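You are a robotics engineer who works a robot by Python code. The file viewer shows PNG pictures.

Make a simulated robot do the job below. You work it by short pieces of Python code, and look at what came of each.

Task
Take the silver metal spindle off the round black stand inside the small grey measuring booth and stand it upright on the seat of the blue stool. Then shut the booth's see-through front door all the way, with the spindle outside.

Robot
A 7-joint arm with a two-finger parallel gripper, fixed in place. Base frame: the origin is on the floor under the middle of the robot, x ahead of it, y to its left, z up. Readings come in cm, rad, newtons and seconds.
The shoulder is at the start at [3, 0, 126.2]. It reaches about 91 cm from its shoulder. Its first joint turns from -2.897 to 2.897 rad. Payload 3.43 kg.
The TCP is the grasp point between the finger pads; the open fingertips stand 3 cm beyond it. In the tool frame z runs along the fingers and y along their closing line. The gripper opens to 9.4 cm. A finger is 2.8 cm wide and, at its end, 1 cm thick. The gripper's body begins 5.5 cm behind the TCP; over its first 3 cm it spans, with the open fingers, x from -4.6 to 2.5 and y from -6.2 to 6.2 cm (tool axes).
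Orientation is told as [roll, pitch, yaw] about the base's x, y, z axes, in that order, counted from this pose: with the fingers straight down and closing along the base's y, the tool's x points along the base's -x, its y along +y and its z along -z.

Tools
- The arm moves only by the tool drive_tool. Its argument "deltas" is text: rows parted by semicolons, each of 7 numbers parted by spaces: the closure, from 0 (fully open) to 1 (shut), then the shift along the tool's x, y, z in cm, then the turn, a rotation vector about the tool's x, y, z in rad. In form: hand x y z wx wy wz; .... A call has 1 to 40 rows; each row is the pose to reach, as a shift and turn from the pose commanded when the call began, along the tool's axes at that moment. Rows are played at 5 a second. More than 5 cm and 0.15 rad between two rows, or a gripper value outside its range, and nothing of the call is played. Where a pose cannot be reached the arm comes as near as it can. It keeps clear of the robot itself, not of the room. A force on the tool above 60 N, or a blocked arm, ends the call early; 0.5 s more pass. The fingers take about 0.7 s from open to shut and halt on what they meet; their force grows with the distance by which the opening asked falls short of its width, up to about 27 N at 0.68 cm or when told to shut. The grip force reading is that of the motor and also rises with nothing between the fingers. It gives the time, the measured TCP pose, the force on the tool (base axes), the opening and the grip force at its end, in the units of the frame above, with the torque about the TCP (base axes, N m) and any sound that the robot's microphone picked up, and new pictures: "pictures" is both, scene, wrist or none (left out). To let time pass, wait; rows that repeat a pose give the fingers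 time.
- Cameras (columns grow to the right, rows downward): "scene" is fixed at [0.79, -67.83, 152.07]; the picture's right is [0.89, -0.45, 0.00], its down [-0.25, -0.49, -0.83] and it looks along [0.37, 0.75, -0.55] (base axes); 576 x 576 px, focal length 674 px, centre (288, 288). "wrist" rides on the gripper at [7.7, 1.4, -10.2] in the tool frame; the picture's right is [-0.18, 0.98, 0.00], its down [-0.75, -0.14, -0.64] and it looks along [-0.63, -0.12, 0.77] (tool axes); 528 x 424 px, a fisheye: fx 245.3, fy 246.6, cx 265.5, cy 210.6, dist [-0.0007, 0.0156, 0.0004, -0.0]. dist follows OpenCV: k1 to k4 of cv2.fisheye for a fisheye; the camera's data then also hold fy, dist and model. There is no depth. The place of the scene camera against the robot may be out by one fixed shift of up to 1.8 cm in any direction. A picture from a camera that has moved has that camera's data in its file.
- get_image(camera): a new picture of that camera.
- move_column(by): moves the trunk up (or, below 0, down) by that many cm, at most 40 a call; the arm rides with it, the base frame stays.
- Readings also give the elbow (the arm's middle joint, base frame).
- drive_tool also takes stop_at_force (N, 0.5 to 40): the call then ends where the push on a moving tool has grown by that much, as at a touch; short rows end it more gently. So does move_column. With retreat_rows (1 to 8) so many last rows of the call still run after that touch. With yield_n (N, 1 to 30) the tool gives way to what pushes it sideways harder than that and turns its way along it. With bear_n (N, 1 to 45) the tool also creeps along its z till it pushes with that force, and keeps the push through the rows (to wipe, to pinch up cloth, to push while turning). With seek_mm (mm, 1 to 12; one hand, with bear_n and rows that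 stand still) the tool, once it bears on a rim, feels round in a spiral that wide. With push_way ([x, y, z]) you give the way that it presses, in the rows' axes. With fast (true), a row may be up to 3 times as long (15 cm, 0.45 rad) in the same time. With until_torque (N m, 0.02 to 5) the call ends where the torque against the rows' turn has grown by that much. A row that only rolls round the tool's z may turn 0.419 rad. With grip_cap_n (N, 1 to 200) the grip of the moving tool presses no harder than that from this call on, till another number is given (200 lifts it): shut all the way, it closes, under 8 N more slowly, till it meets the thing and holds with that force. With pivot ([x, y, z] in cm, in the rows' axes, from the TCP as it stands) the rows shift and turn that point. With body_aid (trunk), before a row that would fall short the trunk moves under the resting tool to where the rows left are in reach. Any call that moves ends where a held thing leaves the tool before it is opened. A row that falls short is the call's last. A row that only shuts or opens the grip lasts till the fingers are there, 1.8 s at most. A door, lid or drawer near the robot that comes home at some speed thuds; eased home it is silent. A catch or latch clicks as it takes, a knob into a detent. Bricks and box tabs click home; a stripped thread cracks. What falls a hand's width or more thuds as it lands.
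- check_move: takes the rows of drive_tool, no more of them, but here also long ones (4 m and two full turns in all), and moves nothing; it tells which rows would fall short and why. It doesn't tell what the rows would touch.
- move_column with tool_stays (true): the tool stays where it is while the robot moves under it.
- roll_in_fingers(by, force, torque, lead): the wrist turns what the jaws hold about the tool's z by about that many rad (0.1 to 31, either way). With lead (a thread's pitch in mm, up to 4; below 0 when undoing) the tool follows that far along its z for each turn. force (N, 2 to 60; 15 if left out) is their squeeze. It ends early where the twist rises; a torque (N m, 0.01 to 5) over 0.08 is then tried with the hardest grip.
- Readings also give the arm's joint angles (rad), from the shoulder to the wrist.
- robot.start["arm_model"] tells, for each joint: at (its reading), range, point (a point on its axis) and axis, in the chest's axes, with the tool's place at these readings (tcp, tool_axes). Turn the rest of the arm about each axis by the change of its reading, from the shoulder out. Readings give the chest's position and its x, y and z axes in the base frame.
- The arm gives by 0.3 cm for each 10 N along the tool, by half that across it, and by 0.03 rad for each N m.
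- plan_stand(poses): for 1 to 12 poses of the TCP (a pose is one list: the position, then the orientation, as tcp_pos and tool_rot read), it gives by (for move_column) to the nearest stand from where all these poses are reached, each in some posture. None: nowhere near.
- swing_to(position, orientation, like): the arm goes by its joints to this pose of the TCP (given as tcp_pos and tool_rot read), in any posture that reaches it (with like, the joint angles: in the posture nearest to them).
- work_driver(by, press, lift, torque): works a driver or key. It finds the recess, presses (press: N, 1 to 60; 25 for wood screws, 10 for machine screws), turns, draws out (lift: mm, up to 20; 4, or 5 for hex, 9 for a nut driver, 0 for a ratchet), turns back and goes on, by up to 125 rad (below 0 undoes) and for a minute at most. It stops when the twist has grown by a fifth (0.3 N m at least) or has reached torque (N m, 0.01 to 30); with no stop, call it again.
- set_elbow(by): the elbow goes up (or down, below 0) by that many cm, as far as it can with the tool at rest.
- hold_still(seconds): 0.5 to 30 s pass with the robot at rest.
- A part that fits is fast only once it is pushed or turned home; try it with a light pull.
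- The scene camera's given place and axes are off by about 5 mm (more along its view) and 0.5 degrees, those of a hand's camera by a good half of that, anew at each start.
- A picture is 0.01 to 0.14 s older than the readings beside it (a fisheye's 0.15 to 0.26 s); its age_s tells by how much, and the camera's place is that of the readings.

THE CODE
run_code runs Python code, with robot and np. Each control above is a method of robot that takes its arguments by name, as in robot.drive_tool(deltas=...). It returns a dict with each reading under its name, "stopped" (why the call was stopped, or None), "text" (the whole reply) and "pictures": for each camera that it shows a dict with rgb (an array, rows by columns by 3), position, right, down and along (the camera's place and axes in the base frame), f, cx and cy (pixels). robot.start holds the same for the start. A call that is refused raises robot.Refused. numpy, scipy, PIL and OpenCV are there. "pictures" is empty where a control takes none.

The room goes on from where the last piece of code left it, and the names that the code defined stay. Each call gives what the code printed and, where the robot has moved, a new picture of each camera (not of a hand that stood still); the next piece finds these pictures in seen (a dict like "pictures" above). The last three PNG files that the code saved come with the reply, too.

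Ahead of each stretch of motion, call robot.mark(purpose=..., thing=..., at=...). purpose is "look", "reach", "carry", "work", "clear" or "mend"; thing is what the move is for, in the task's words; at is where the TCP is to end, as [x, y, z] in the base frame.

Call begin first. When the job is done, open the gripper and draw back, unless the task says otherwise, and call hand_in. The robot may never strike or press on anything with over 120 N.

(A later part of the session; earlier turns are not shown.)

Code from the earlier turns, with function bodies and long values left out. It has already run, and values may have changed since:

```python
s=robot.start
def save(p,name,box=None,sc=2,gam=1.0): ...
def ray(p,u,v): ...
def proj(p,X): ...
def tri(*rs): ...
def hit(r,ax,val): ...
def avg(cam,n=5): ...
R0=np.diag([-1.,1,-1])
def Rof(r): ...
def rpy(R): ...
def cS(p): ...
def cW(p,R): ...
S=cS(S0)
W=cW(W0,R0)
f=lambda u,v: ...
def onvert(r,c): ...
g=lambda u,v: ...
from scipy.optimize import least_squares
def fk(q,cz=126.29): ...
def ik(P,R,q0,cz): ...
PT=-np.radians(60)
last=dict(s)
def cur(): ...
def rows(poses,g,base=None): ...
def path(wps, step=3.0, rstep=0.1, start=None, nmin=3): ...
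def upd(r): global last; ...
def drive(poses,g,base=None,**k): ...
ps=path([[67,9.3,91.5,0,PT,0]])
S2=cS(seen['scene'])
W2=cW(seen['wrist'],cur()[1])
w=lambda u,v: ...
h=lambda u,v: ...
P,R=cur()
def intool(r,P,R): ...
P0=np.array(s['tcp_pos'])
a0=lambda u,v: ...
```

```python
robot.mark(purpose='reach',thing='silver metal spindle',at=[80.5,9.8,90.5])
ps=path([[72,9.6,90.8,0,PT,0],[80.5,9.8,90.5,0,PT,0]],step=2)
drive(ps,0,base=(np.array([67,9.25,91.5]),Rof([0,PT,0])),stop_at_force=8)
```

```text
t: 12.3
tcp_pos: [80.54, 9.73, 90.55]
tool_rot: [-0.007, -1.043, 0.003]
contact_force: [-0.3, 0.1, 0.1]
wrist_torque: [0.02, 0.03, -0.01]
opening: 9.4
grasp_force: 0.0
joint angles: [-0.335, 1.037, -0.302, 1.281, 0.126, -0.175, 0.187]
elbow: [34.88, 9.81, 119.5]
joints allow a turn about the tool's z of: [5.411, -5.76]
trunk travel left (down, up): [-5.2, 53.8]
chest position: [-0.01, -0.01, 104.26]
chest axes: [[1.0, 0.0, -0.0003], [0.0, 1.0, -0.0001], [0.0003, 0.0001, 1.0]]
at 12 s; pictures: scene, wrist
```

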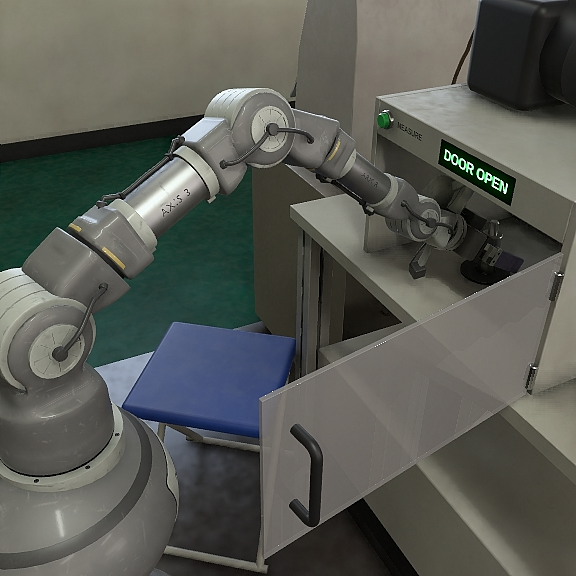

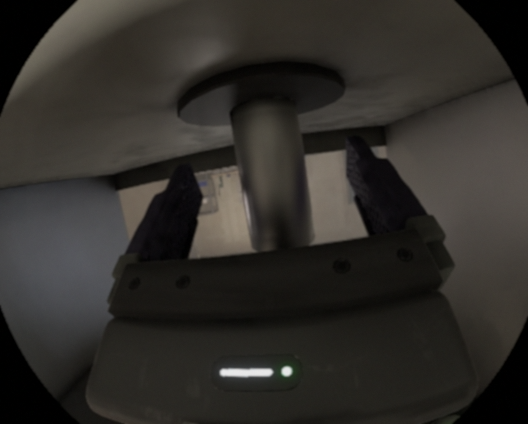

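```python
S3=cS(seen['scene']);W3=cW(seen['wrist'],cur()[1])
save(W3,'a.png',(160,50,380,270),5,.6);save(S3,'b.png',(380,160,560,320),6,.6)
w3=lambda u,v:ray(W3,u-.5,v-.5)
ang=lambda a,b:np.arccos(a[1]@b[1])
a2=ang(w(152,285),w(792,190));a3=ang(w3(178,112),w3(346,86))
b2=ang(w(350,290),w(606,262));b3=ang(w3(230,115),w3(297,106))
for x,y in[(a2,a3),(b2,b3)]:
    k=np.sin(y/2)/np.sin(x/2)
    r=least_squares(lambda X:np.linalg.norm([X[0],9.8,85.7]-W2['position'])/np.linalg.norm([X[0],9.8,85.7]-W3['position'])-k,[80]).x
    print(r,2*np.sin(y/2)*np.linalg.norm([r[0],9.8,85.7]-W3['position']))
print(tri(w3(263.5,110),w(478,268)),hit(w3(272,175),0,80.5))
```

```text
[80.78] 8.55383373759821
[80.31] 3.3641726428632146
(array([79.79, 10.02, 85.9 ]), array([0., 0.])) [80.5   9.88 89.07]
at 12 s; pictures: a.png, b.png
```

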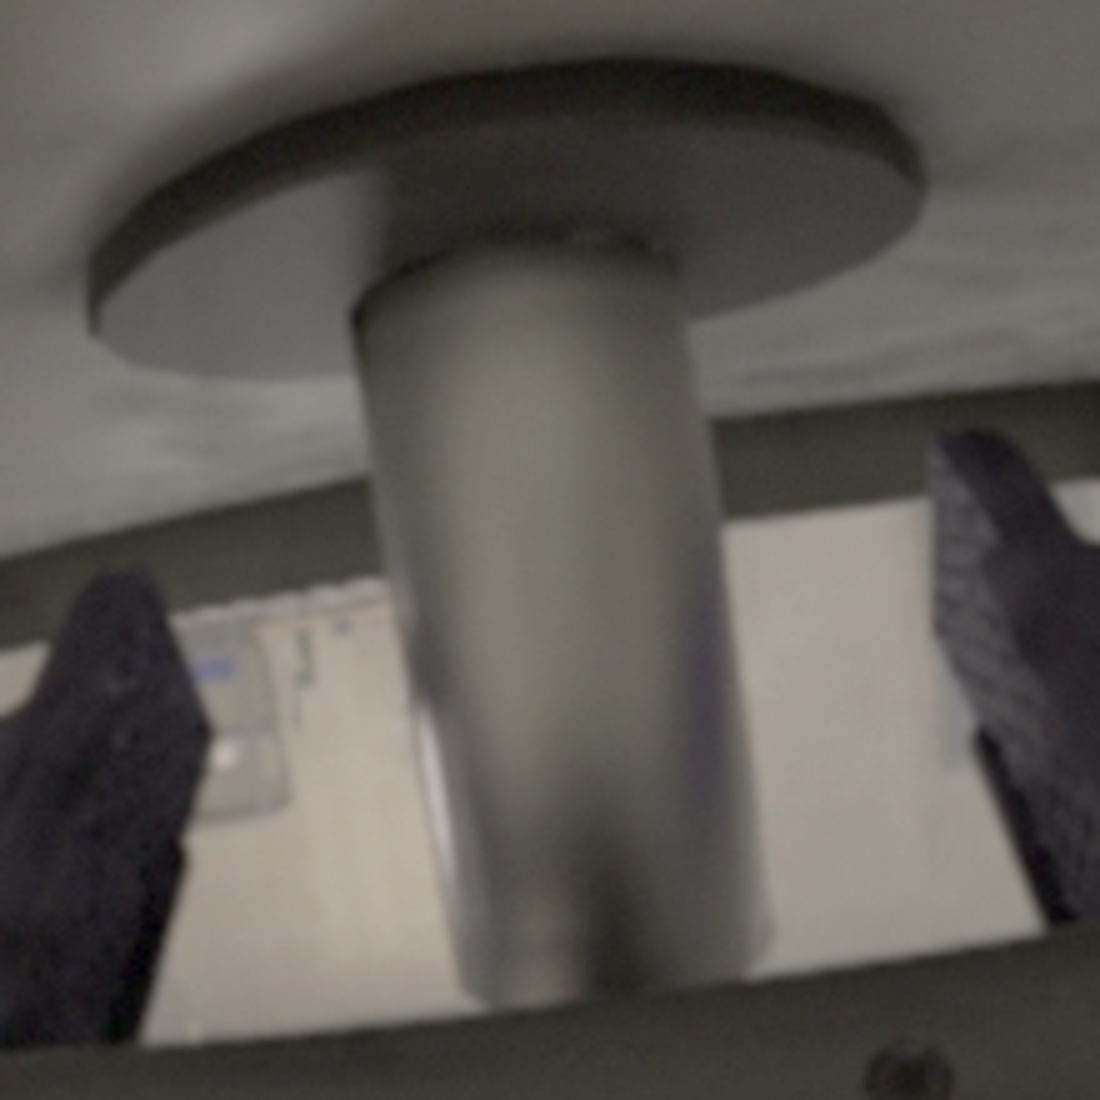

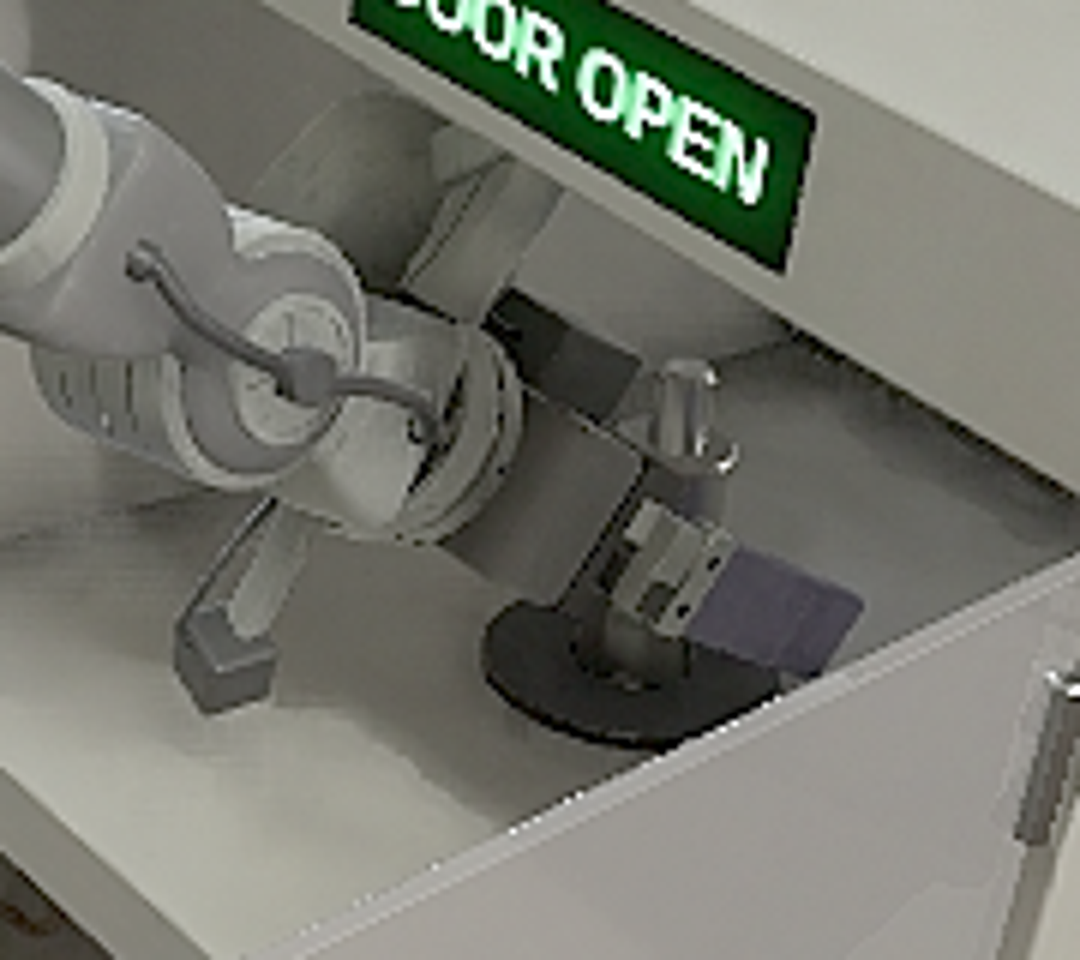

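```python
upd(robot.drive_tool(deltas='1 0 0 0 0 0 0',pictures='wrist'))
G=dict(last);Pg,Rg=cur()
if 2.8<last['opening']<3.8:
    robot.mark(purpose='carry',thing='silver metal spindle',at=[40.3,49.5,50.8])
    drive([(Pg+[0,0,.4],Rg),(Pg+[0,0,.8],Rg),(Pg+[0,0,1.1],Rg)],1)
```

```text
t: 13.5
tcp_pos: [80.44, 9.8, 90.55]
tool_rot: [-0.011, -1.044, 0.009]
contact_force: [0.5, -0.1, 0.8]
mean force: [-0.02, 0.06, 0.78]
wrist_torque: [-0.05, 0.01, 0.0]
opening: 3.97
grasp_force: 27.2
joint angles: [-0.339, 1.037, -0.307, 1.281, 0.127, -0.173, 0.187]
elbow: [34.69, 9.95, 119.63]
joints allow a turn about the tool's z of: [5.411, -5.76]
trunk travel left (down, up): [-5.2, 53.8]
chest position: [-0.02, -0.01, 104.26]
chest axes: [[1.0, 0.0, -0.0002], [0.0, 1.0, -0.0001], [0.0002, 0.0001, 1.0]]
at 14 s; pictures: scene, wrist
```

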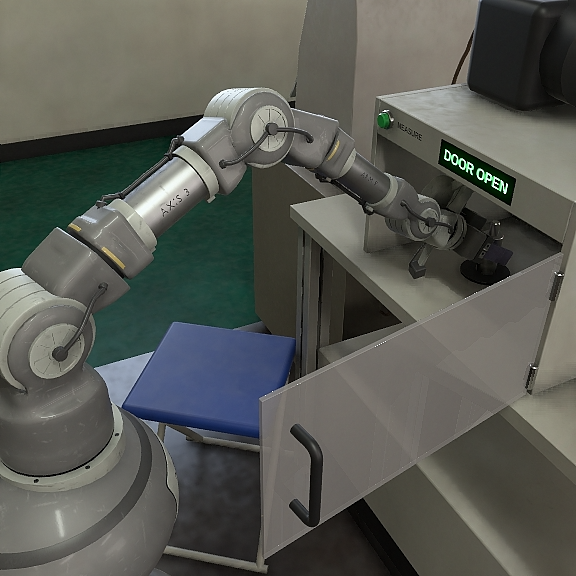

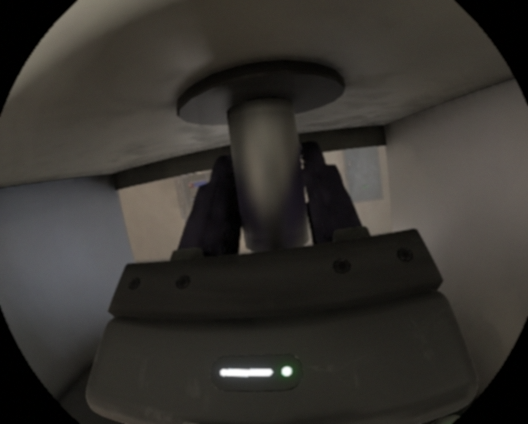

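```python
W4=cW(avg('wrist',4),cur()[1]);S4=cS(seen['scene'])
save(W4,'a.png',(160,50,380,270),5,.5);save(S4,'b.png',(440,200,530,290),11,.55)
```

```text
at 14 s; pictures: a.png, b.png
```

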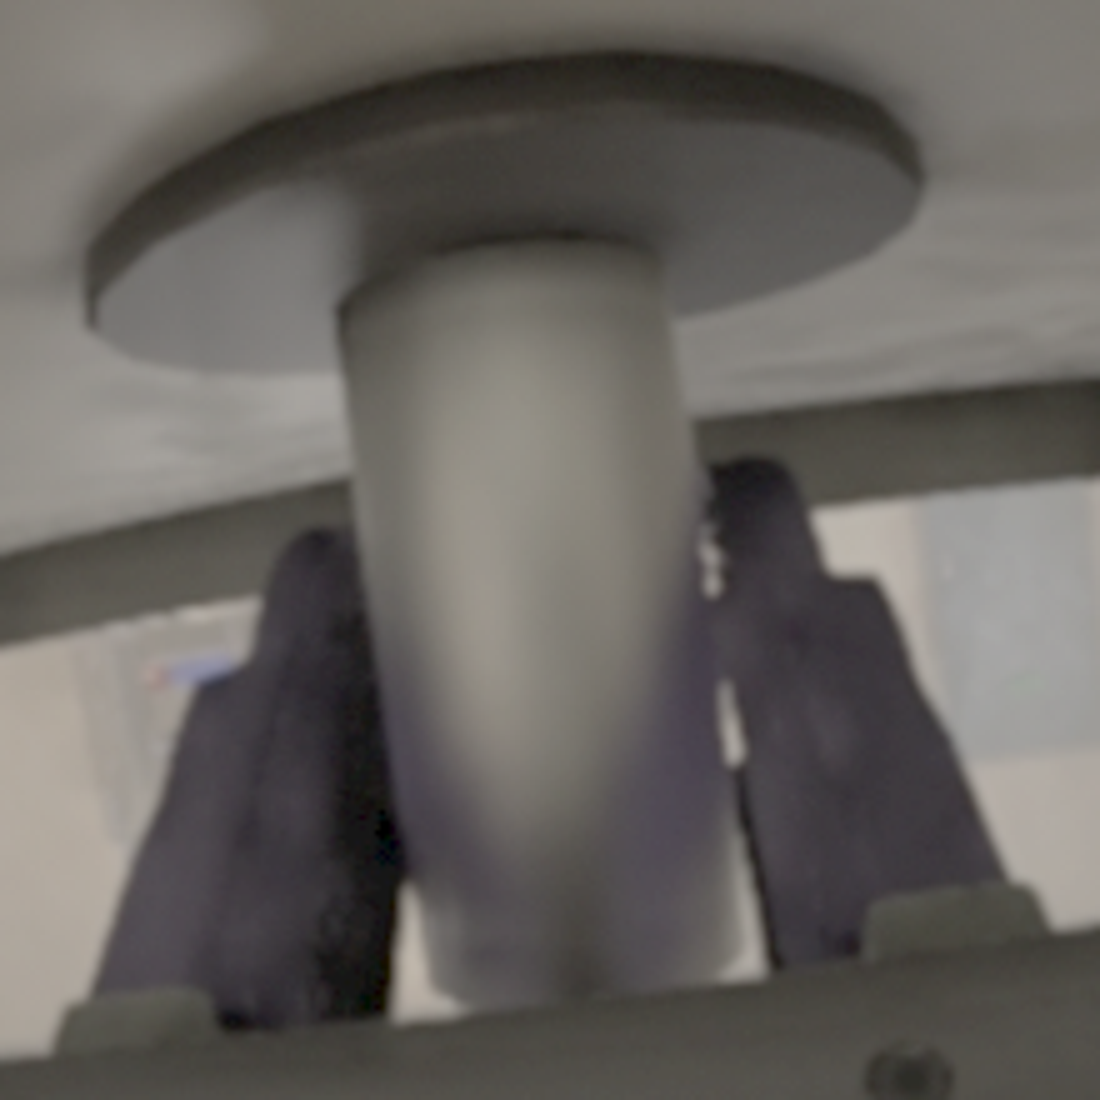

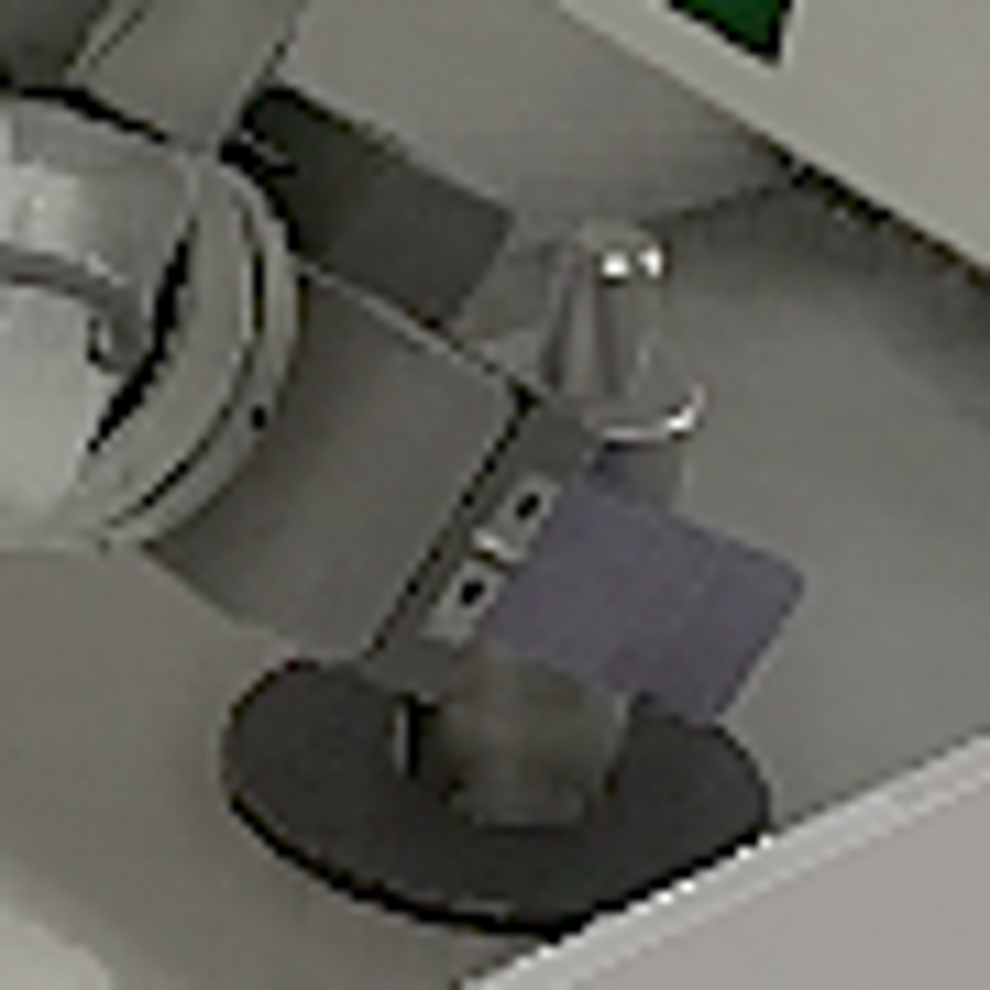

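```python
robot.mark(purpose='carry',thing='silver metal spindle',at=[40.3,49.5,50.8])
drive([(Pg+[0,0,.4],Rg),(Pg+[0,0,.8],Rg),(Pg+[0,0,1.1],Rg)],1,pictures='wrist')
W5=cW(avg('wrist',3),cur()[1]);save(W5,'a.png',(160,20,380,270),4,.5)
```

```text
t: 14.6
tcp_pos: [80.36, 9.68, 91.58]
tool_rot: [-0.009, -1.044, 0.006]
contact_force: [0.6, 0.2, -2.4]
wrist_torque: [-0.02, -0.03, -0.04]
opening: 3.97
grasp_force: 26.8
joint angles: [-0.337, 1.018, -0.304, 1.285, 0.124, -0.159, 0.183]
elbow: [34.43, 10.01, 120.34]
joints allow a turn about the tool's z of: [5.411, -5.76]
trunk travel left (down, up): [-5.2, 53.8]
chest position: [0.01, -0.02, 104.26]
chest axes: [[1.0, 0.0, -0.0005], [0.0, 1.0, 0.0], [0.0005, 0.0, 1.0]]
at 15 s; pictures: scene, wrist, a.png
```

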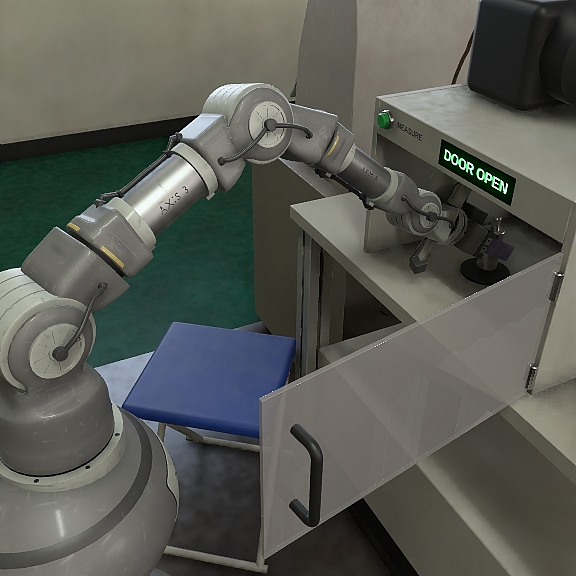

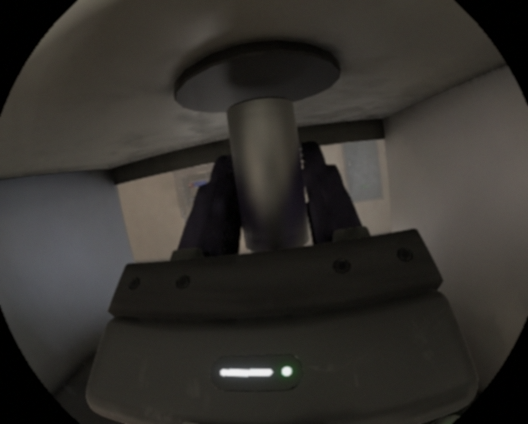

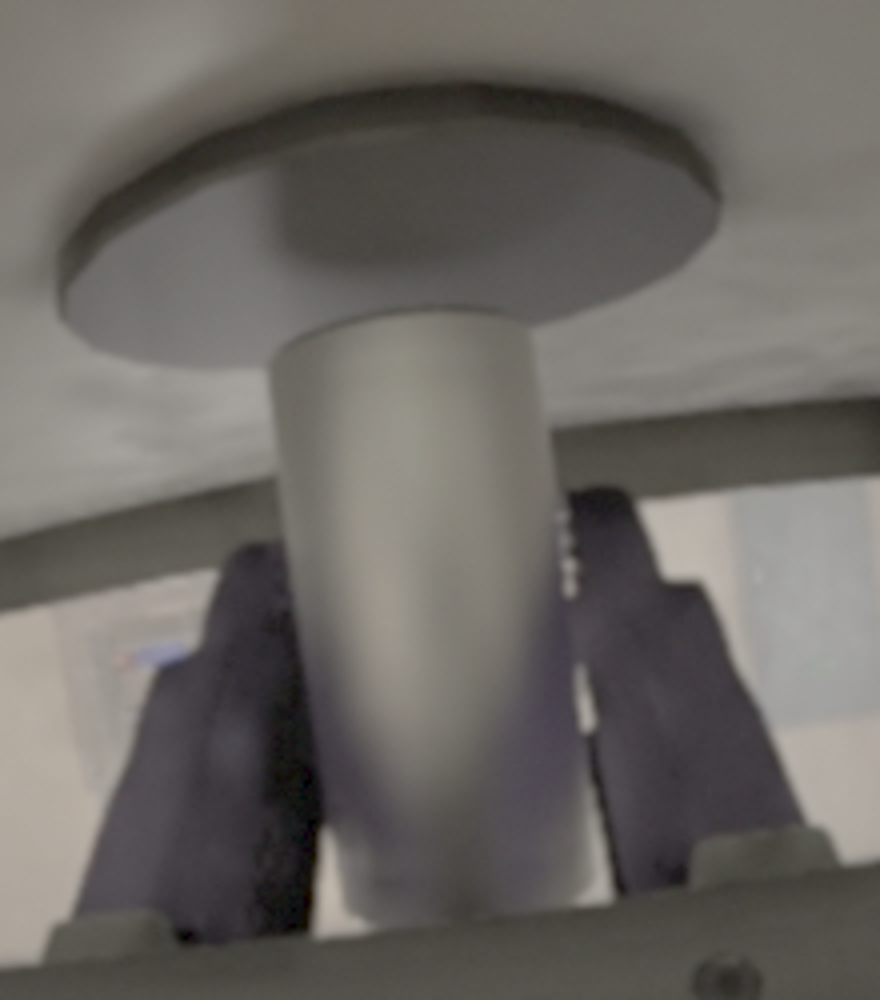

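```python
r0,p0=-0.009,-1.044
ps=path([[68,9.7,91.4,r0,p0,0.01]],step=2)
drive(ps,1,stop_at_force=8)
if not last['stopped']:
    ps=path([[61,11,91.6,r0,p0,.08],[53,18,91,r0,p0,.28],[46,33,80,r0,p0,.62],[41,47,64,r0,p0,.88],[40.3,49.5,55.5,r0,p0,.92]],step=3.5)
    c=robot.check_move(deltas=rows(ps,1));print(len(ps),c['text'])
    if 'every row is in reach' in c['text']: drive(ps,1)
```

```text
t: 20.2
tcp_pos: [67.98, 9.8, 91.31]
tool_rot: [-0.009, -1.044, 0.006]
contact_force: [0.4, -1.1, -2.1]
wrist_torque: [-0.02, -0.02, -0.02]
opening: 3.97
grasp_force: 27.4
joint angles: [-0.459, 0.778, -0.333, 1.841, 0.159, -0.461, 0.166]
elbow: [28.86, 11.02, 127.67]
joints allow a turn about the tool's z of: [5.236, -5.411]
trunk travel left (down, up): [-5.2, 53.8]
chest position: [-0.0, -0.01, 104.26]
chest axes: [[1.0, 0.0, -0.0004], [0.0, 1.0, -0.0001], [0.0004, 0.0001, 1.0]]
22 every row is in reach
t: 25.0
tcp_pos: [40.32, 49.47, 55.56]
tool_rot: [-0.011, -1.048, 0.924]
contact_force: [0.1, 0.0, -2.5]
wrist_torque: [-0.03, 0.04, 0.0]
opening: 3.97
grasp_force: 26.8
joint angles: [-0.942, 1.616, -0.016, 1.396, 0.023, -0.92, 0.009]
elbow: [24.08, 29.43, 98.45]
joints allow a turn about the tool's z of: [4.189, -4.189]
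trunk travel left (down, up): [-5.2, 53.8]
chest position: [0.13, 0.04, 104.08]
chest axes: [[1.0, 0.0, -0.0003], [0.0, 1.0, -0.0003], [0.0003, 0.0003, 1.0]]
at 25 s; pictures: scene, wrist
```

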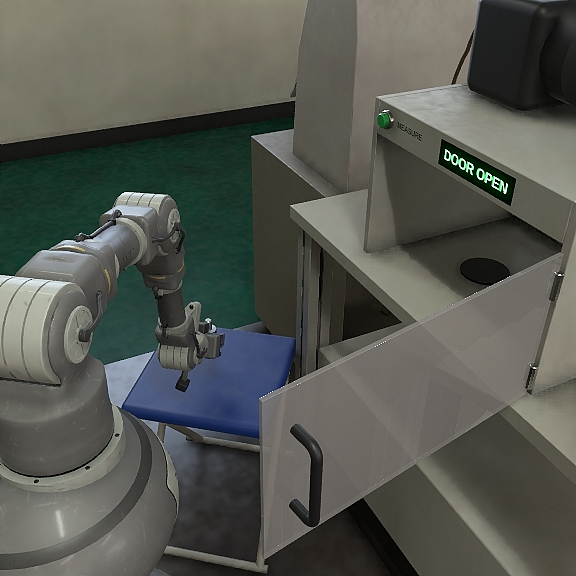

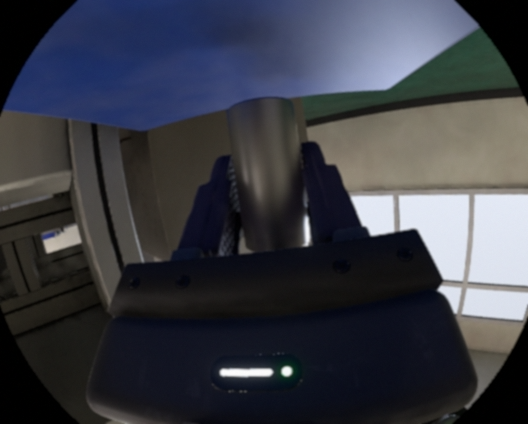

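```python
W6=cW(seen['wrist'],cur()[1])
A=tri(ray(W6,388,90),ray(W,1101/2.5-.5,80/2.5-.5));B=tri(ray(W6,146,130),ray(W,985/2.5-.5,247/2.5-.5));print(A,B)
zs=(A[0][2]+B[0][2])/2
if 45<zs<47.5:
    ps=path([[40.3,49.5,zs+4.7-.8,r0,p0,.92]],step=.35)
    drive(ps,1,stop_at_force=2.5)
```

```text
(array([37.89, 71.45, 46.3 ]), array([0.4, 0.4])) (array([62.98, 52.31, 45.93]), array([0.22, 0.22]))
t: 28.6
tcp_pos: [40.33, 49.55, 51.25]
tool_rot: [-0.011, -1.048, 0.924]
contact_force: [0.5, -0.2, -2.5]
wrist_torque: [0.01, -0.01, 0.0]
opening: 3.97
grasp_force: 26.1
joint angles: [-0.937, 1.742, -0.01, 1.241, 0.023, -0.89, 0.003]
elbow: [23.93, 28.37, 94.11]
joints allow a turn about the tool's z of: [4.014, -4.014]
trunk travel left (down, up): [-5.1, 53.9]
chest position: [0.13, 0.05, 104.07]
chest axes: [[1.0, 0.0, -0.0003], [0.0, 1.0, -0.0003], [0.0003, 0.0003, 1.0]]
stopped in row 16: the force on the tool changed by as much as was asked; the commanded pose now lies on the row's line, as far along as the tool got
at 29 s; pictures: scene, wrist
```

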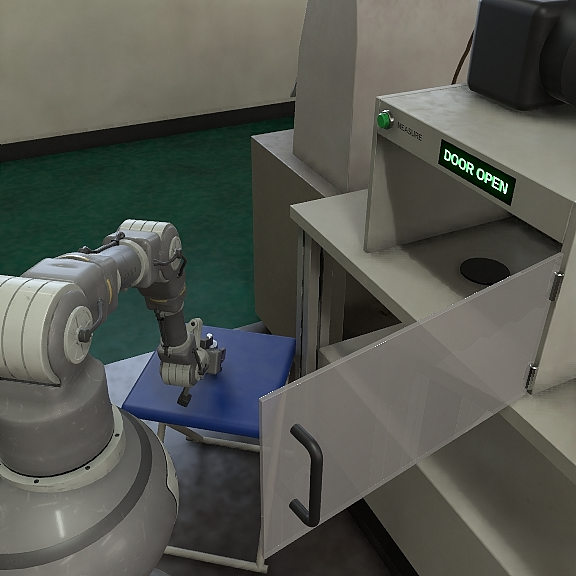

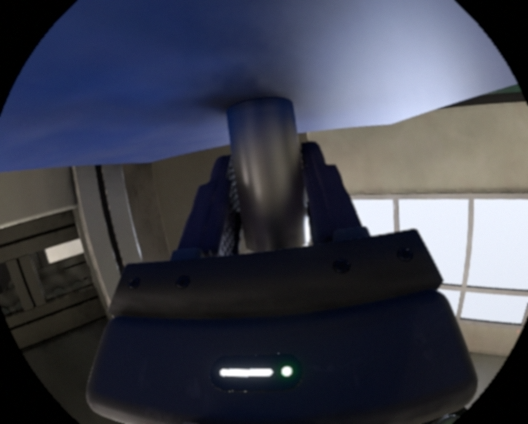

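```python
P,R=cur()
drive([(P+[0,0,-.12],R)],1)
W7=cW(avg('wrist',3),cur()[1]);save(W7,'a.png',(190,50,340,170),6,.6)
```

```text
t: 29.1
tcp_pos: [40.35, 49.59, 51.15]
tool_rot: [-0.017, -1.048, 0.93]
contact_force: [0.0, -1.1, 0.1]
wrist_torque: [-0.07, -0.08, -0.02]
opening: 3.97
grasp_force: 26.6
joint angles: [-0.941, 1.744, -0.01, 1.239, 0.026, -0.89, -0.002]
elbow: [24.19, 28.31, 94.19]
joints allow a turn about the tool's z of: [4.014, -4.014]
trunk travel left (down, up): [-5.1, 53.9]
chest position: [0.12, 0.03, 104.08]
chest axes: [[1.0, -0.0001, -0.0002], [0.0001, 1.0, -0.0002], [0.0002, 0.0002, 1.0]]
at 29 s; pictures: scene, wrist, a.png
```

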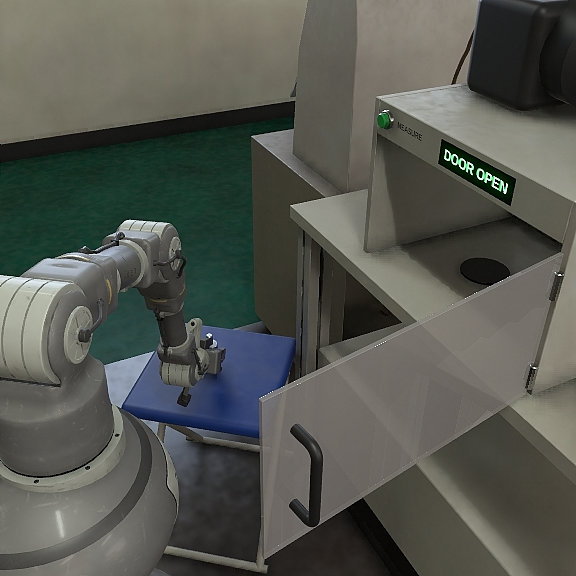

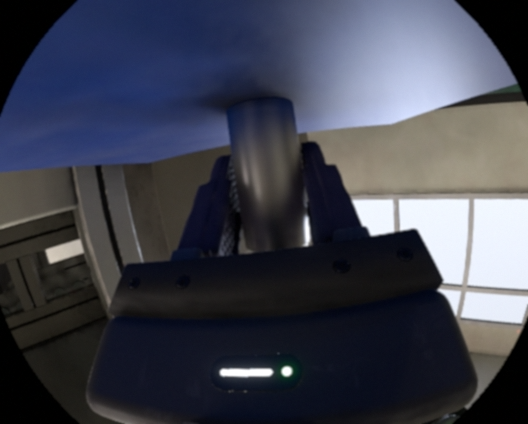

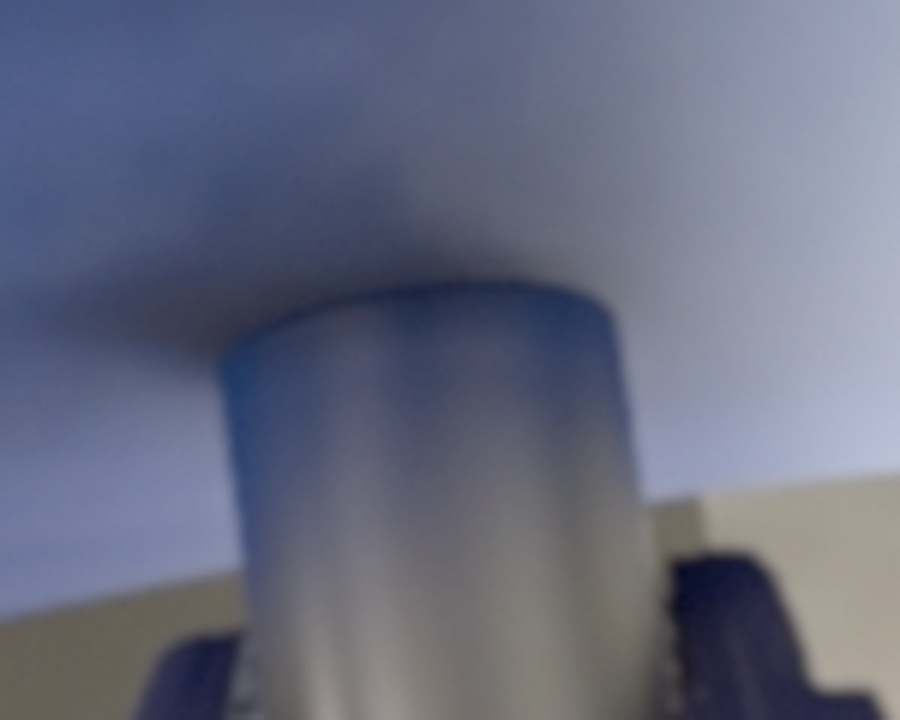

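```python
robot.mark(purpose='clear',thing='silver metal spindle',at=[35.5,43.2,62])
upd(robot.drive_tool(deltas='0 0 0 0 0 0 0'))
drive(path([[37.6,45.9,54.8,0,p0,.925],[35.5,43.2,62,0,-.95,.925]],step=2.5),0)
H=np.array([63.7,-19.5]);RAD=29.;ZC=101.
def doorpose(th,gap=0.,rad=RAD):
    t=np.radians(th);u=np.array([np.cos(t),np.sin(t)]);n=np.array([-u[1],u[0]])
    k=(th-90)/100.;yaw=np.radians(th-90-12*max(k,0));tilt=np.radians(np.interp(th,[95,140],[48,32]))
    R=Rof([0,-tilt,yaw]);C=np.r_[H+rad*u+gap*n,ZC]
    return list(C-R@np.array([-1.4,0,3]))+[0,-tilt,yaw]
pre=doorpose(189.6,3.5);print(np.array(pre))
tr=path([[37,37,80,0,-.4,.95],[41,20,104,0,-.15,1.1],[41,-2,116,0,-.2,1.25],[38,-22,117,0,-.4,1.42],[pre[0],pre[1]-.3,112.5,0,pre[4],pre[5]],pre],step=4.2)
print(len(tr),robot.check_move(deltas=rows(tr,1))['text'])
q=np.array(last['joint angles'])
for P,R in tr+[(np.array(doorpose(t)[:3]),Rof(doorpose(t)[3:])) for t in range(190,89,-10)]:
    q,e=ik(P,R,q,104.1);print(P,q,round(e,1),fk(q,104.1)[2][3])
```

```text
t: 29.8
tcp_pos: [40.36, 49.59, 51.2]
tool_rot: [-0.008, -1.044, 0.922]
contact_force: [0.4, -0.1, 0.2]
mean force: [0.31, -0.31, 0.77]
wrist_torque: [0.0, 0.02, -0.01]
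opening: 9.37
grasp_force: 0.1
joint angles: [-0.939, 1.745, -0.01, 1.236, 0.023, -0.883, 0.002]
elbow: [24.19, 28.31, 94.19]
joints allow a turn about the tool's z of: [4.014, -4.014]
trunk travel left (down, up): [-5.1, 53.9]
chest position: [0.12, 0.03, 104.07]
chest axes: [[1.0, 0.0001, -0.0002], [-0.0001, 1.0, -0.0002], [0.0002, 0.0002, 1.0]]
t: 31.9
tcp_pos: [35.53, 43.1, 62.15]
tool_rot: [-0.003, -0.955, 0.93]
contact_force: [0.5, -0.2, 0.1]
wrist_torque: [0.01, 0.04, 0.0]
opening: 9.37
grasp_force: 0.1
joint angles: [-0.929, 1.37, -0.003, 1.861, 0.0, -1.044, 0.003]
elbow: [24.94, 29.23, 107.89]
joints allow a turn about the tool's z of: [4.538, -4.538]
trunk travel left (down, up): [-5.1, 53.9]
chest position: [0.12, 0.03, 104.07]
chest axes: [[1.0, 0.0, -0.0002], [0.0, 1.0, -0.0002], [0.0002, 0.0002, 1.0]]
[ 35.58 -30.56 102.8    0.    -0.56   1.53]
31 every row is in reach
[35.58 42.92 63.17] [-0.92  1.32 -0.01  1.89 -0.01 -0.98  0.  ] 0.0 [ 24.78  28.89 109.46]
[35.69 42.47 65.21] [-0.92  1.23 -0.01  1.94 -0.02 -0.86  0.01] 0.0 [ 24.62  28.23 112.68]
[35.89 41.61 68.29] [-0.9   1.11 -0.01  1.99 -0.05 -0.67  0.01] 0.0 [ 24.27  26.77 117.11]
[36.15 40.56 71.4 ] [-0.87  0.99 -0.    2.02 -0.08 -0.48  0.02] 0.0 [ 23.87  24.86 120.99]
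[36.44 39.35 74.53] [-0.83  0.88  0.02  2.04 -0.12 -0.3   0.02] 0.0 [ 23.5  22.6 124.3]
[36.76 38.02 77.7 ] [-0.78  0.79  0.06  2.05 -0.15 -0.13  0.01] 0.0 [ 23.13  20.1  127.12]
[37.11 36.58 80.91] [-0.71  0.7   0.1   2.06 -0.17  0.01 -0.01] 0.0 [ 22.67  17.46 129.54]
[37.63 34.88 84.3 ] [-0.62  0.62  0.17  2.06 -0.17  0.15 -0.05] 0.0 [ 22.12  14.53 131.72]
[38.3  32.89 87.84] [-0.52  0.53  0.24  2.05 -0.15  0.29 -0.13] 0.0 [ 21.28  11.61 133.6 ]
[39.05 30.64 91.42] [-0.43  0.46  0.29  2.03 -0.12  0.44 -0.22] 0.0 [ 20.04   9.03 135.21]
[39.77 28.18 94.93] [-0.35  0.38  0.32  2.01 -0.08  0.57 -0.33] 0.0 [ 18.48   6.91 136.54]
[40.4  25.56 98.28] [-0.28  0.32  0.33  1.99 -0.04  0.7  -0.43] 0.0 [ 16.74   5.21 137.63]
[ 40.84  22.82 101.33] [-0.21  0.25  0.33  1.97 -0.    0.8  -0.54] 0.0 [ 14.91   3.84 138.5 ]
[ 41.  20. 104.] [-0.15  0.19  0.32  1.96  0.04  0.88 -0.66] 0.0 [ 12.98   2.75 139.21]
[ 41.    16.97 106.51] [-0.09  0.13  0.3   1.96  0.08  0.95 -0.78] 0.0 [ 10.98   1.86 139.78]
[ 41.    13.61 109.05] [-0.04  0.07  0.26  1.94  0.12  1.03 -0.9 ] 0.0 [  9.11   1.19 140.18]
[ 41.    10.   111.43] [ 0.02  0.03  0.21  1.92  0.15  1.11 -1.04] 0.0 [  7.63   0.69 140.41]
[ 41.     6.24 113.5 ] [ 0.07 -0.    0.15  1.89  0.17  1.18 -1.17] 0.0 [  6.68   0.3  140.53]
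[ 41.     2.39 115.06] [ 0.13 -0.01  0.1   1.85  0.19  1.25 -1.3 ] 0.0 [  6.33  -0.07 140.56]
[ 41.    -1.45 115.94] [ 0.18 -0.    0.04  1.82  0.2   1.3  -1.44] 0.0 [  6.54  -0.51 140.54]
[ 40.86  -5.34 116.29] [ 0.24  0.01 -0.01  1.79  0.22  1.33 -1.58] 0.0 [  7.1   -1.08 140.47]
[ 40.39  -9.43 116.57] [ 0.31  0.04 -0.07  1.76  0.26  1.38 -1.74] 0.0 [  7.88  -1.85 140.34]
[ 39.7  -13.58 116.79] [ 0.39  0.08 -0.12  1.71  0.3   1.44 -1.9 ] 0.0 [  9.01  -2.96 140.1 ]
[ 38.89 -17.67 116.94] [ 0.47  0.14 -0.17  1.65  0.33  1.51 -2.06] 0.0 [ 10.48  -4.49 139.66]
[ 38.09 -21.58 117.  ] [ 0.55  0.21 -0.2   1.56  0.37  1.6  -2.2 ] 0.0 [ 12.14  -6.49 138.95]
[ 37.02 -25.93 116.21] [ 0.65  0.31 -0.21  1.47  0.4   1.69 -2.35] 0.0 [ 14.13  -9.51 137.65]
[ 35.86 -29.94 114.07] [ 0.75  0.43 -0.22  1.39  0.42  1.77 -2.49] 0.0 [ 15.91 -13.06 135.76]
[ 35.58 -30.86 111.43] [ 0.77  0.46 -0.22  1.41  0.42  1.74 -2.54] 0.0 [ 16.53 -14.16 135.02]
[ 35.58 -30.8  107.64] [ 0.76  0.49 -0.21  1.49  0.42  1.64 -2.58] 0.0 [ 17.12 -14.66 134.52]
[ 35.58 -30.67 104.5 ] [ 0.76  0.52 -0.21  1.54  0.43  1.57 -2.61] 0.0 [ 17.71 -15.18 133.98]
[ 35.58 -30.56 102.8 ] [ 0.76  0.53 -0.21  1.57  0.43  1.53 -2.62] 0.0 [ 18.07 -15.5  133.64]
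[ 35.04 -27.31 102.8 ] [ 0.73  0.46 -0.2   1.69  0.43  1.47 -2.61] 0.0 [ 17.01 -13.48 135.11]
[ 34.18 -22.23 102.8 ] [ 0.68  0.32 -0.2   1.9   0.5   1.34 -2.48] 0.0 [ 14.22 -10.02 137.47]
[ 34.21 -17.08 102.8 ] [ 0.62  0.2  -0.18  2.08  0.57  1.2  -2.33] 0.0 [ 11.4   -6.83 139.07]
[ 35.13 -12.02 102.8 ] [ 0.55  0.1  -0.13  2.21  0.66  1.05 -2.15] 0.0 [  8.82  -4.16 140.01]
[ 36.91  -7.21 102.8 ] [ 0.47  0.02 -0.06  2.3   0.74  0.89 -1.95] 0.0 [  6.93  -2.25 140.43]
[ 39.49  -2.79 102.8 ] [ 0.38 -0.01  0.03  2.33  0.81  0.72 -1.71] 0.0 [  6.27  -1.18 140.55]
[ 42.7    1.05 102.63] [ 0.3   0.01  0.11  2.35  0.97  0.53 -1.6 ] 0.0 [  7.07  -0.85 140.48]
[ 46.53   4.29 102.44] [ 0.22  0.07  0.18  2.32  1.14  0.33 -1.53] 0.0 [  9.15  -0.7  140.19]
[ 50.86   6.83 102.26] [ 0.18  0.16  0.28  2.25  1.44  0.11 -1.63] 0.0 [ 12.31  -0.68 139.5 ]
[ 55.57   8.58 102.06] [ 0.32  0.3   0.55  2.14  1.16 -0.16 -1.22] 0.0 [ 16.58  -2.42 138.01]
[ 60.53   9.5  101.97] [ 0.21  0.42  0.52  1.97  1.39 -0.35 -1.35] 0.0 [ 20.81  -1.87 136.02]
at 32 s; pictures: scene, wrist
```

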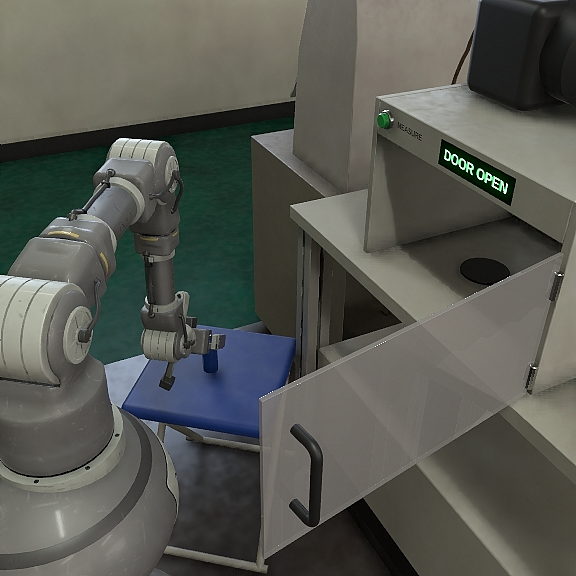

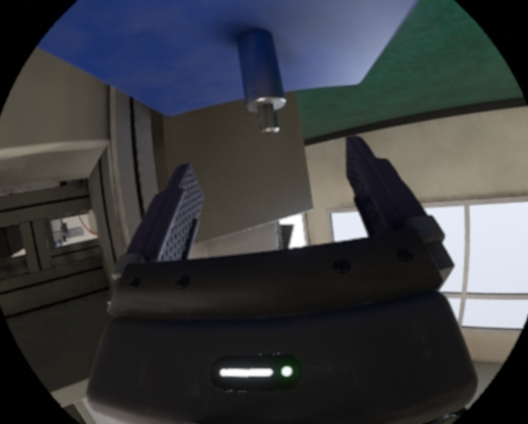

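```python
RAD=27.;ZC=102.
def doorpose(th,gap=0.):
    t=np.radians(th);u=np.array([np.cos(t),np.sin(t)]);n=np.array([-u[1],u[0]])
    yaw=np.radians(24+(th-90)*.64);tilt=np.radians(np.interp(th,[90,190],[42,34]))
    R=Rof([0,-tilt,yaw]);off=abs(np.sin(yaw-(t-np.pi/2)))*.9
    C=np.r_[H+RAD*u+(gap+off)*n,ZC]
    return list(C-R@np.array([-1.4,0,3]))+[0,-tilt,yaw]
pre=doorpose(189.6,3.5);print(np.array(pre))
tr=path([[37,37,80,0,-.4,.95],[41,20,104,0,-.15,1.1],[42,-2,116,0,-.2,1.25],[39.5,-22,117,0,-.42,1.42],[pre[0],pre[1]-.3,112.5,0,pre[4],pre[5]],pre],step=4.2)
print(len(tr),robot.check_move(deltas=rows(tr,1))['text'])
q=np.array(last['joint angles'])
for i,(P,R) in enumerate(tr+[(np.array(doorpose(t)[:3]),Rof(doorpose(t)[3:])) for t in range(190,89,-5)]):
    q,e=ik(P,R,q,104.1)
    if i>=len(tr)-1: print(P,q,round(e,1),fk(q,104.1)[2][3])
```

```text
[ 37.58 -30.47 103.7    0.    -0.59   1.53]
30 every row is in reach
[ 37.58 -30.47 103.7 ] [ 0.78  0.57 -0.16  1.49  0.44  1.58 -2.57] 0.0 [ 18.71 -16.31 132.85]
[ 37.04 -27.21 103.7 ] [ 0.74  0.49 -0.15  1.61  0.45  1.53 -2.56] 0.0 [ 17.68 -14.27 134.44]
[ 36.56 -24.85 103.68] [ 0.72  0.43 -0.15  1.72  0.48  1.47 -2.52] 0.0 [ 16.55 -12.75 135.62]
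[ 36.28 -22.46 103.66] [ 0.7   0.38 -0.15  1.81  0.51  1.42 -2.48] 0.0 [ 15.45 -11.27 136.62]
[ 36.22 -20.06 103.64] [ 0.68  0.32 -0.15  1.89  0.55  1.36 -2.43] 0.0 [ 14.39  -9.87 137.46]
[ 36.36 -17.67 103.62] [ 0.65  0.27 -0.14  1.97  0.59  1.3  -2.37] 0.0 [ 13.37  -8.55 138.15]
[ 36.71 -15.31 103.6 ] [ 0.62  0.23 -0.12  2.03  0.63  1.25 -2.32] 0.0 [ 12.43  -7.33 138.71]
[ 37.27 -12.99 103.58] [ 0.59  0.19 -0.1   2.09  0.67  1.19 -2.26] 0.0 [ 11.59  -6.24 139.14]
[ 38.02 -10.76 103.56] [ 0.56  0.16 -0.08  2.14  0.72  1.12 -2.2 ] 0.0 [ 10.88  -5.29 139.46]
[ 38.94  -8.63 103.54] [ 0.52  0.14 -0.06  2.17  0.77  1.06 -2.14] 0.0 [ 10.34  -4.49 139.69]
[ 40.04  -6.59 103.52] [ 0.49  0.12 -0.03  2.2   0.82  0.99 -2.07] 0.0 [  9.99  -3.84 139.83]
[ 41.31  -4.66 103.5 ] [ 0.45  0.11 -0.    2.22  0.87  0.92 -2.01] 0.0 [  9.87  -3.33 139.91]
[ 42.73  -2.85 103.48] [ 0.41  0.11  0.03  2.22  0.92  0.85 -1.95] 0.0 [  9.98  -2.95 139.92]
[ 44.3   -1.18 103.46] [ 0.37  0.11  0.06  2.22  0.96  0.78 -1.88] 0.0 [ 10.34  -2.66 139.87]
[ 46.01   0.36 103.44] [ 0.34  0.13  0.08  2.2   0.99  0.71 -1.82] 0.0 [ 10.94  -2.46 139.75]
[ 47.84   1.73 103.42] [ 0.3   0.15  0.1   2.18  1.02  0.64 -1.75] 0.0 [ 11.77  -2.29 139.57]
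[ 49.78   2.94 103.4 ] [ 0.26  0.18  0.12  2.15  1.04  0.57 -1.68] 0.0 [ 12.79  -2.14 139.31]
[ 51.81   3.98 103.38] [ 0.22  0.21  0.13  2.11  1.04  0.5  -1.6 ] 0.0 [ 13.97  -1.96 138.97]
[ 53.92   4.83 103.36] [ 0.18  0.24  0.13  2.06  1.03  0.44 -1.51] 0.0 [ 15.27  -1.71 138.54]
[ 56.09   5.5  103.34] [ 0.13  0.28  0.11  2.01  1.    0.39 -1.42] 0.0 [ 16.66  -1.33 138.03]
[ 58.31   5.98 103.31] [ 0.07  0.32  0.08  1.95  0.97  0.35 -1.32] 0.0 [ 18.1   -0.76 137.44]
[ 60.55   6.26 103.29] [ 0.    0.37  0.02  1.88  0.92  0.32 -1.21] 0.0 [ 19.55   0.01 136.75]
at 32 s; pictures: scene, wrist
```

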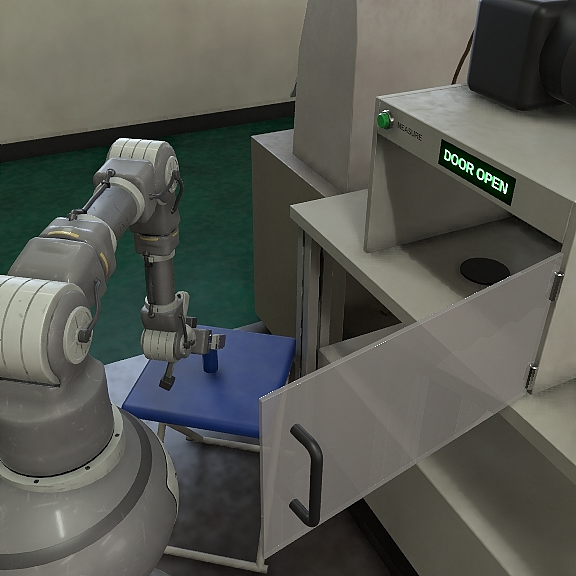

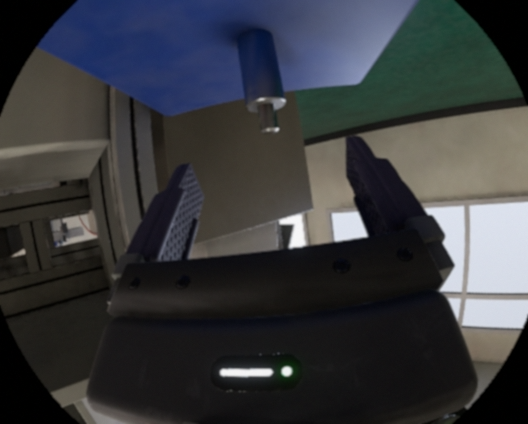

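```python
robot.mark(purpose='reach',thing="booth's see-through front door",at=[float(x) for x in pre[:3]])
g=np.clip((np.arange(len(tr))-5)/8.,0,1)
drive(tr,g)
```

```text
Traceback (most recent call last):
  File "code23", line 4, in <module>
    drive(tr,g)
    ~~~~~^^^^^^
  File "code8", line 21, in drive
    def drive(poses,g,base=None,**k): return upd(robot.drive_tool(deltas=rows(poses,g,base),**k))
                                                 ~~~~~~~~~~~~~~~~^^^^^^^^^^^^^^^^^^^^^^^^^^^^^^^
Refused: row 26 steps farther than a row can; nothing moved
at 32 s; pictures: scene, wrist
```

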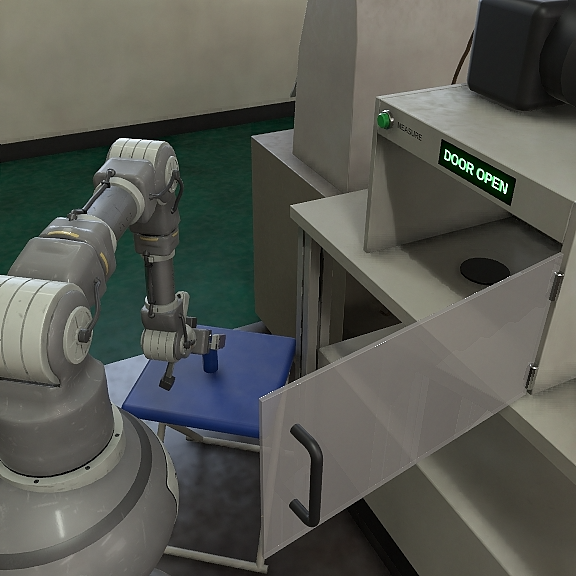

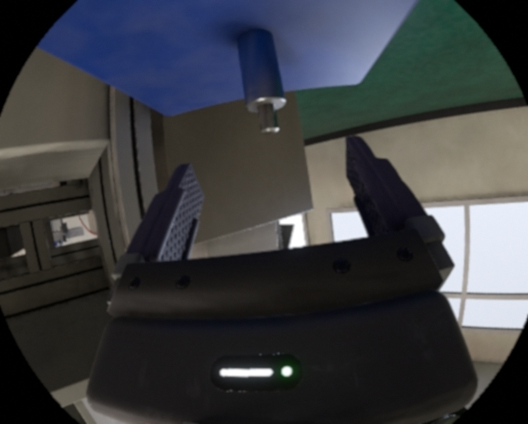

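```python
tr=path([[37,37,80,0,-.4,.95],[41,20,104,0,-.15,1.1],[42,-2,116,0,-.2,1.25],[39.5,-23,117.5,0,-.42,1.42],[pre[0],pre[1]-.3,113,0,pre[4],pre[5]],pre],step=3.6)
print(len(tr),np.linalg.norm(np.diff([p for p,_ in tr],axis=0),axis=1).max())
g=np.clip((np.arange(len(tr))-5)/8.,0,1)
drive(tr,g)
```

```text
34 4.205646828301766
t: 39.2
tcp_pos: [37.43, -30.28, 103.81]
tool_rot: [0.006, -0.593, 1.524]
contact_force: [-0.6, -0.1, 0.0]
wrist_torque: [0.04, 0.0, 0.01]
opening: 0.0
grasp_force: 18.9
joint angles: [0.829, 0.557, -0.082, 1.499, 0.408, 1.569, -2.539]
elbow: [18.14, -16.59, 133.08]
joints allow a turn about the tool's z of: [5.585, -0.524]
trunk travel left (down, up): [-5.1, 53.9]
chest position: [0.11, -0.01, 104.08]
chest axes: [[1.0, 0.0, -0.0001], [0.0, 1.0, 0.0001], [0.0001, -0.0001, 1.0]]
at 39 s; pictures: scene, wrist
```

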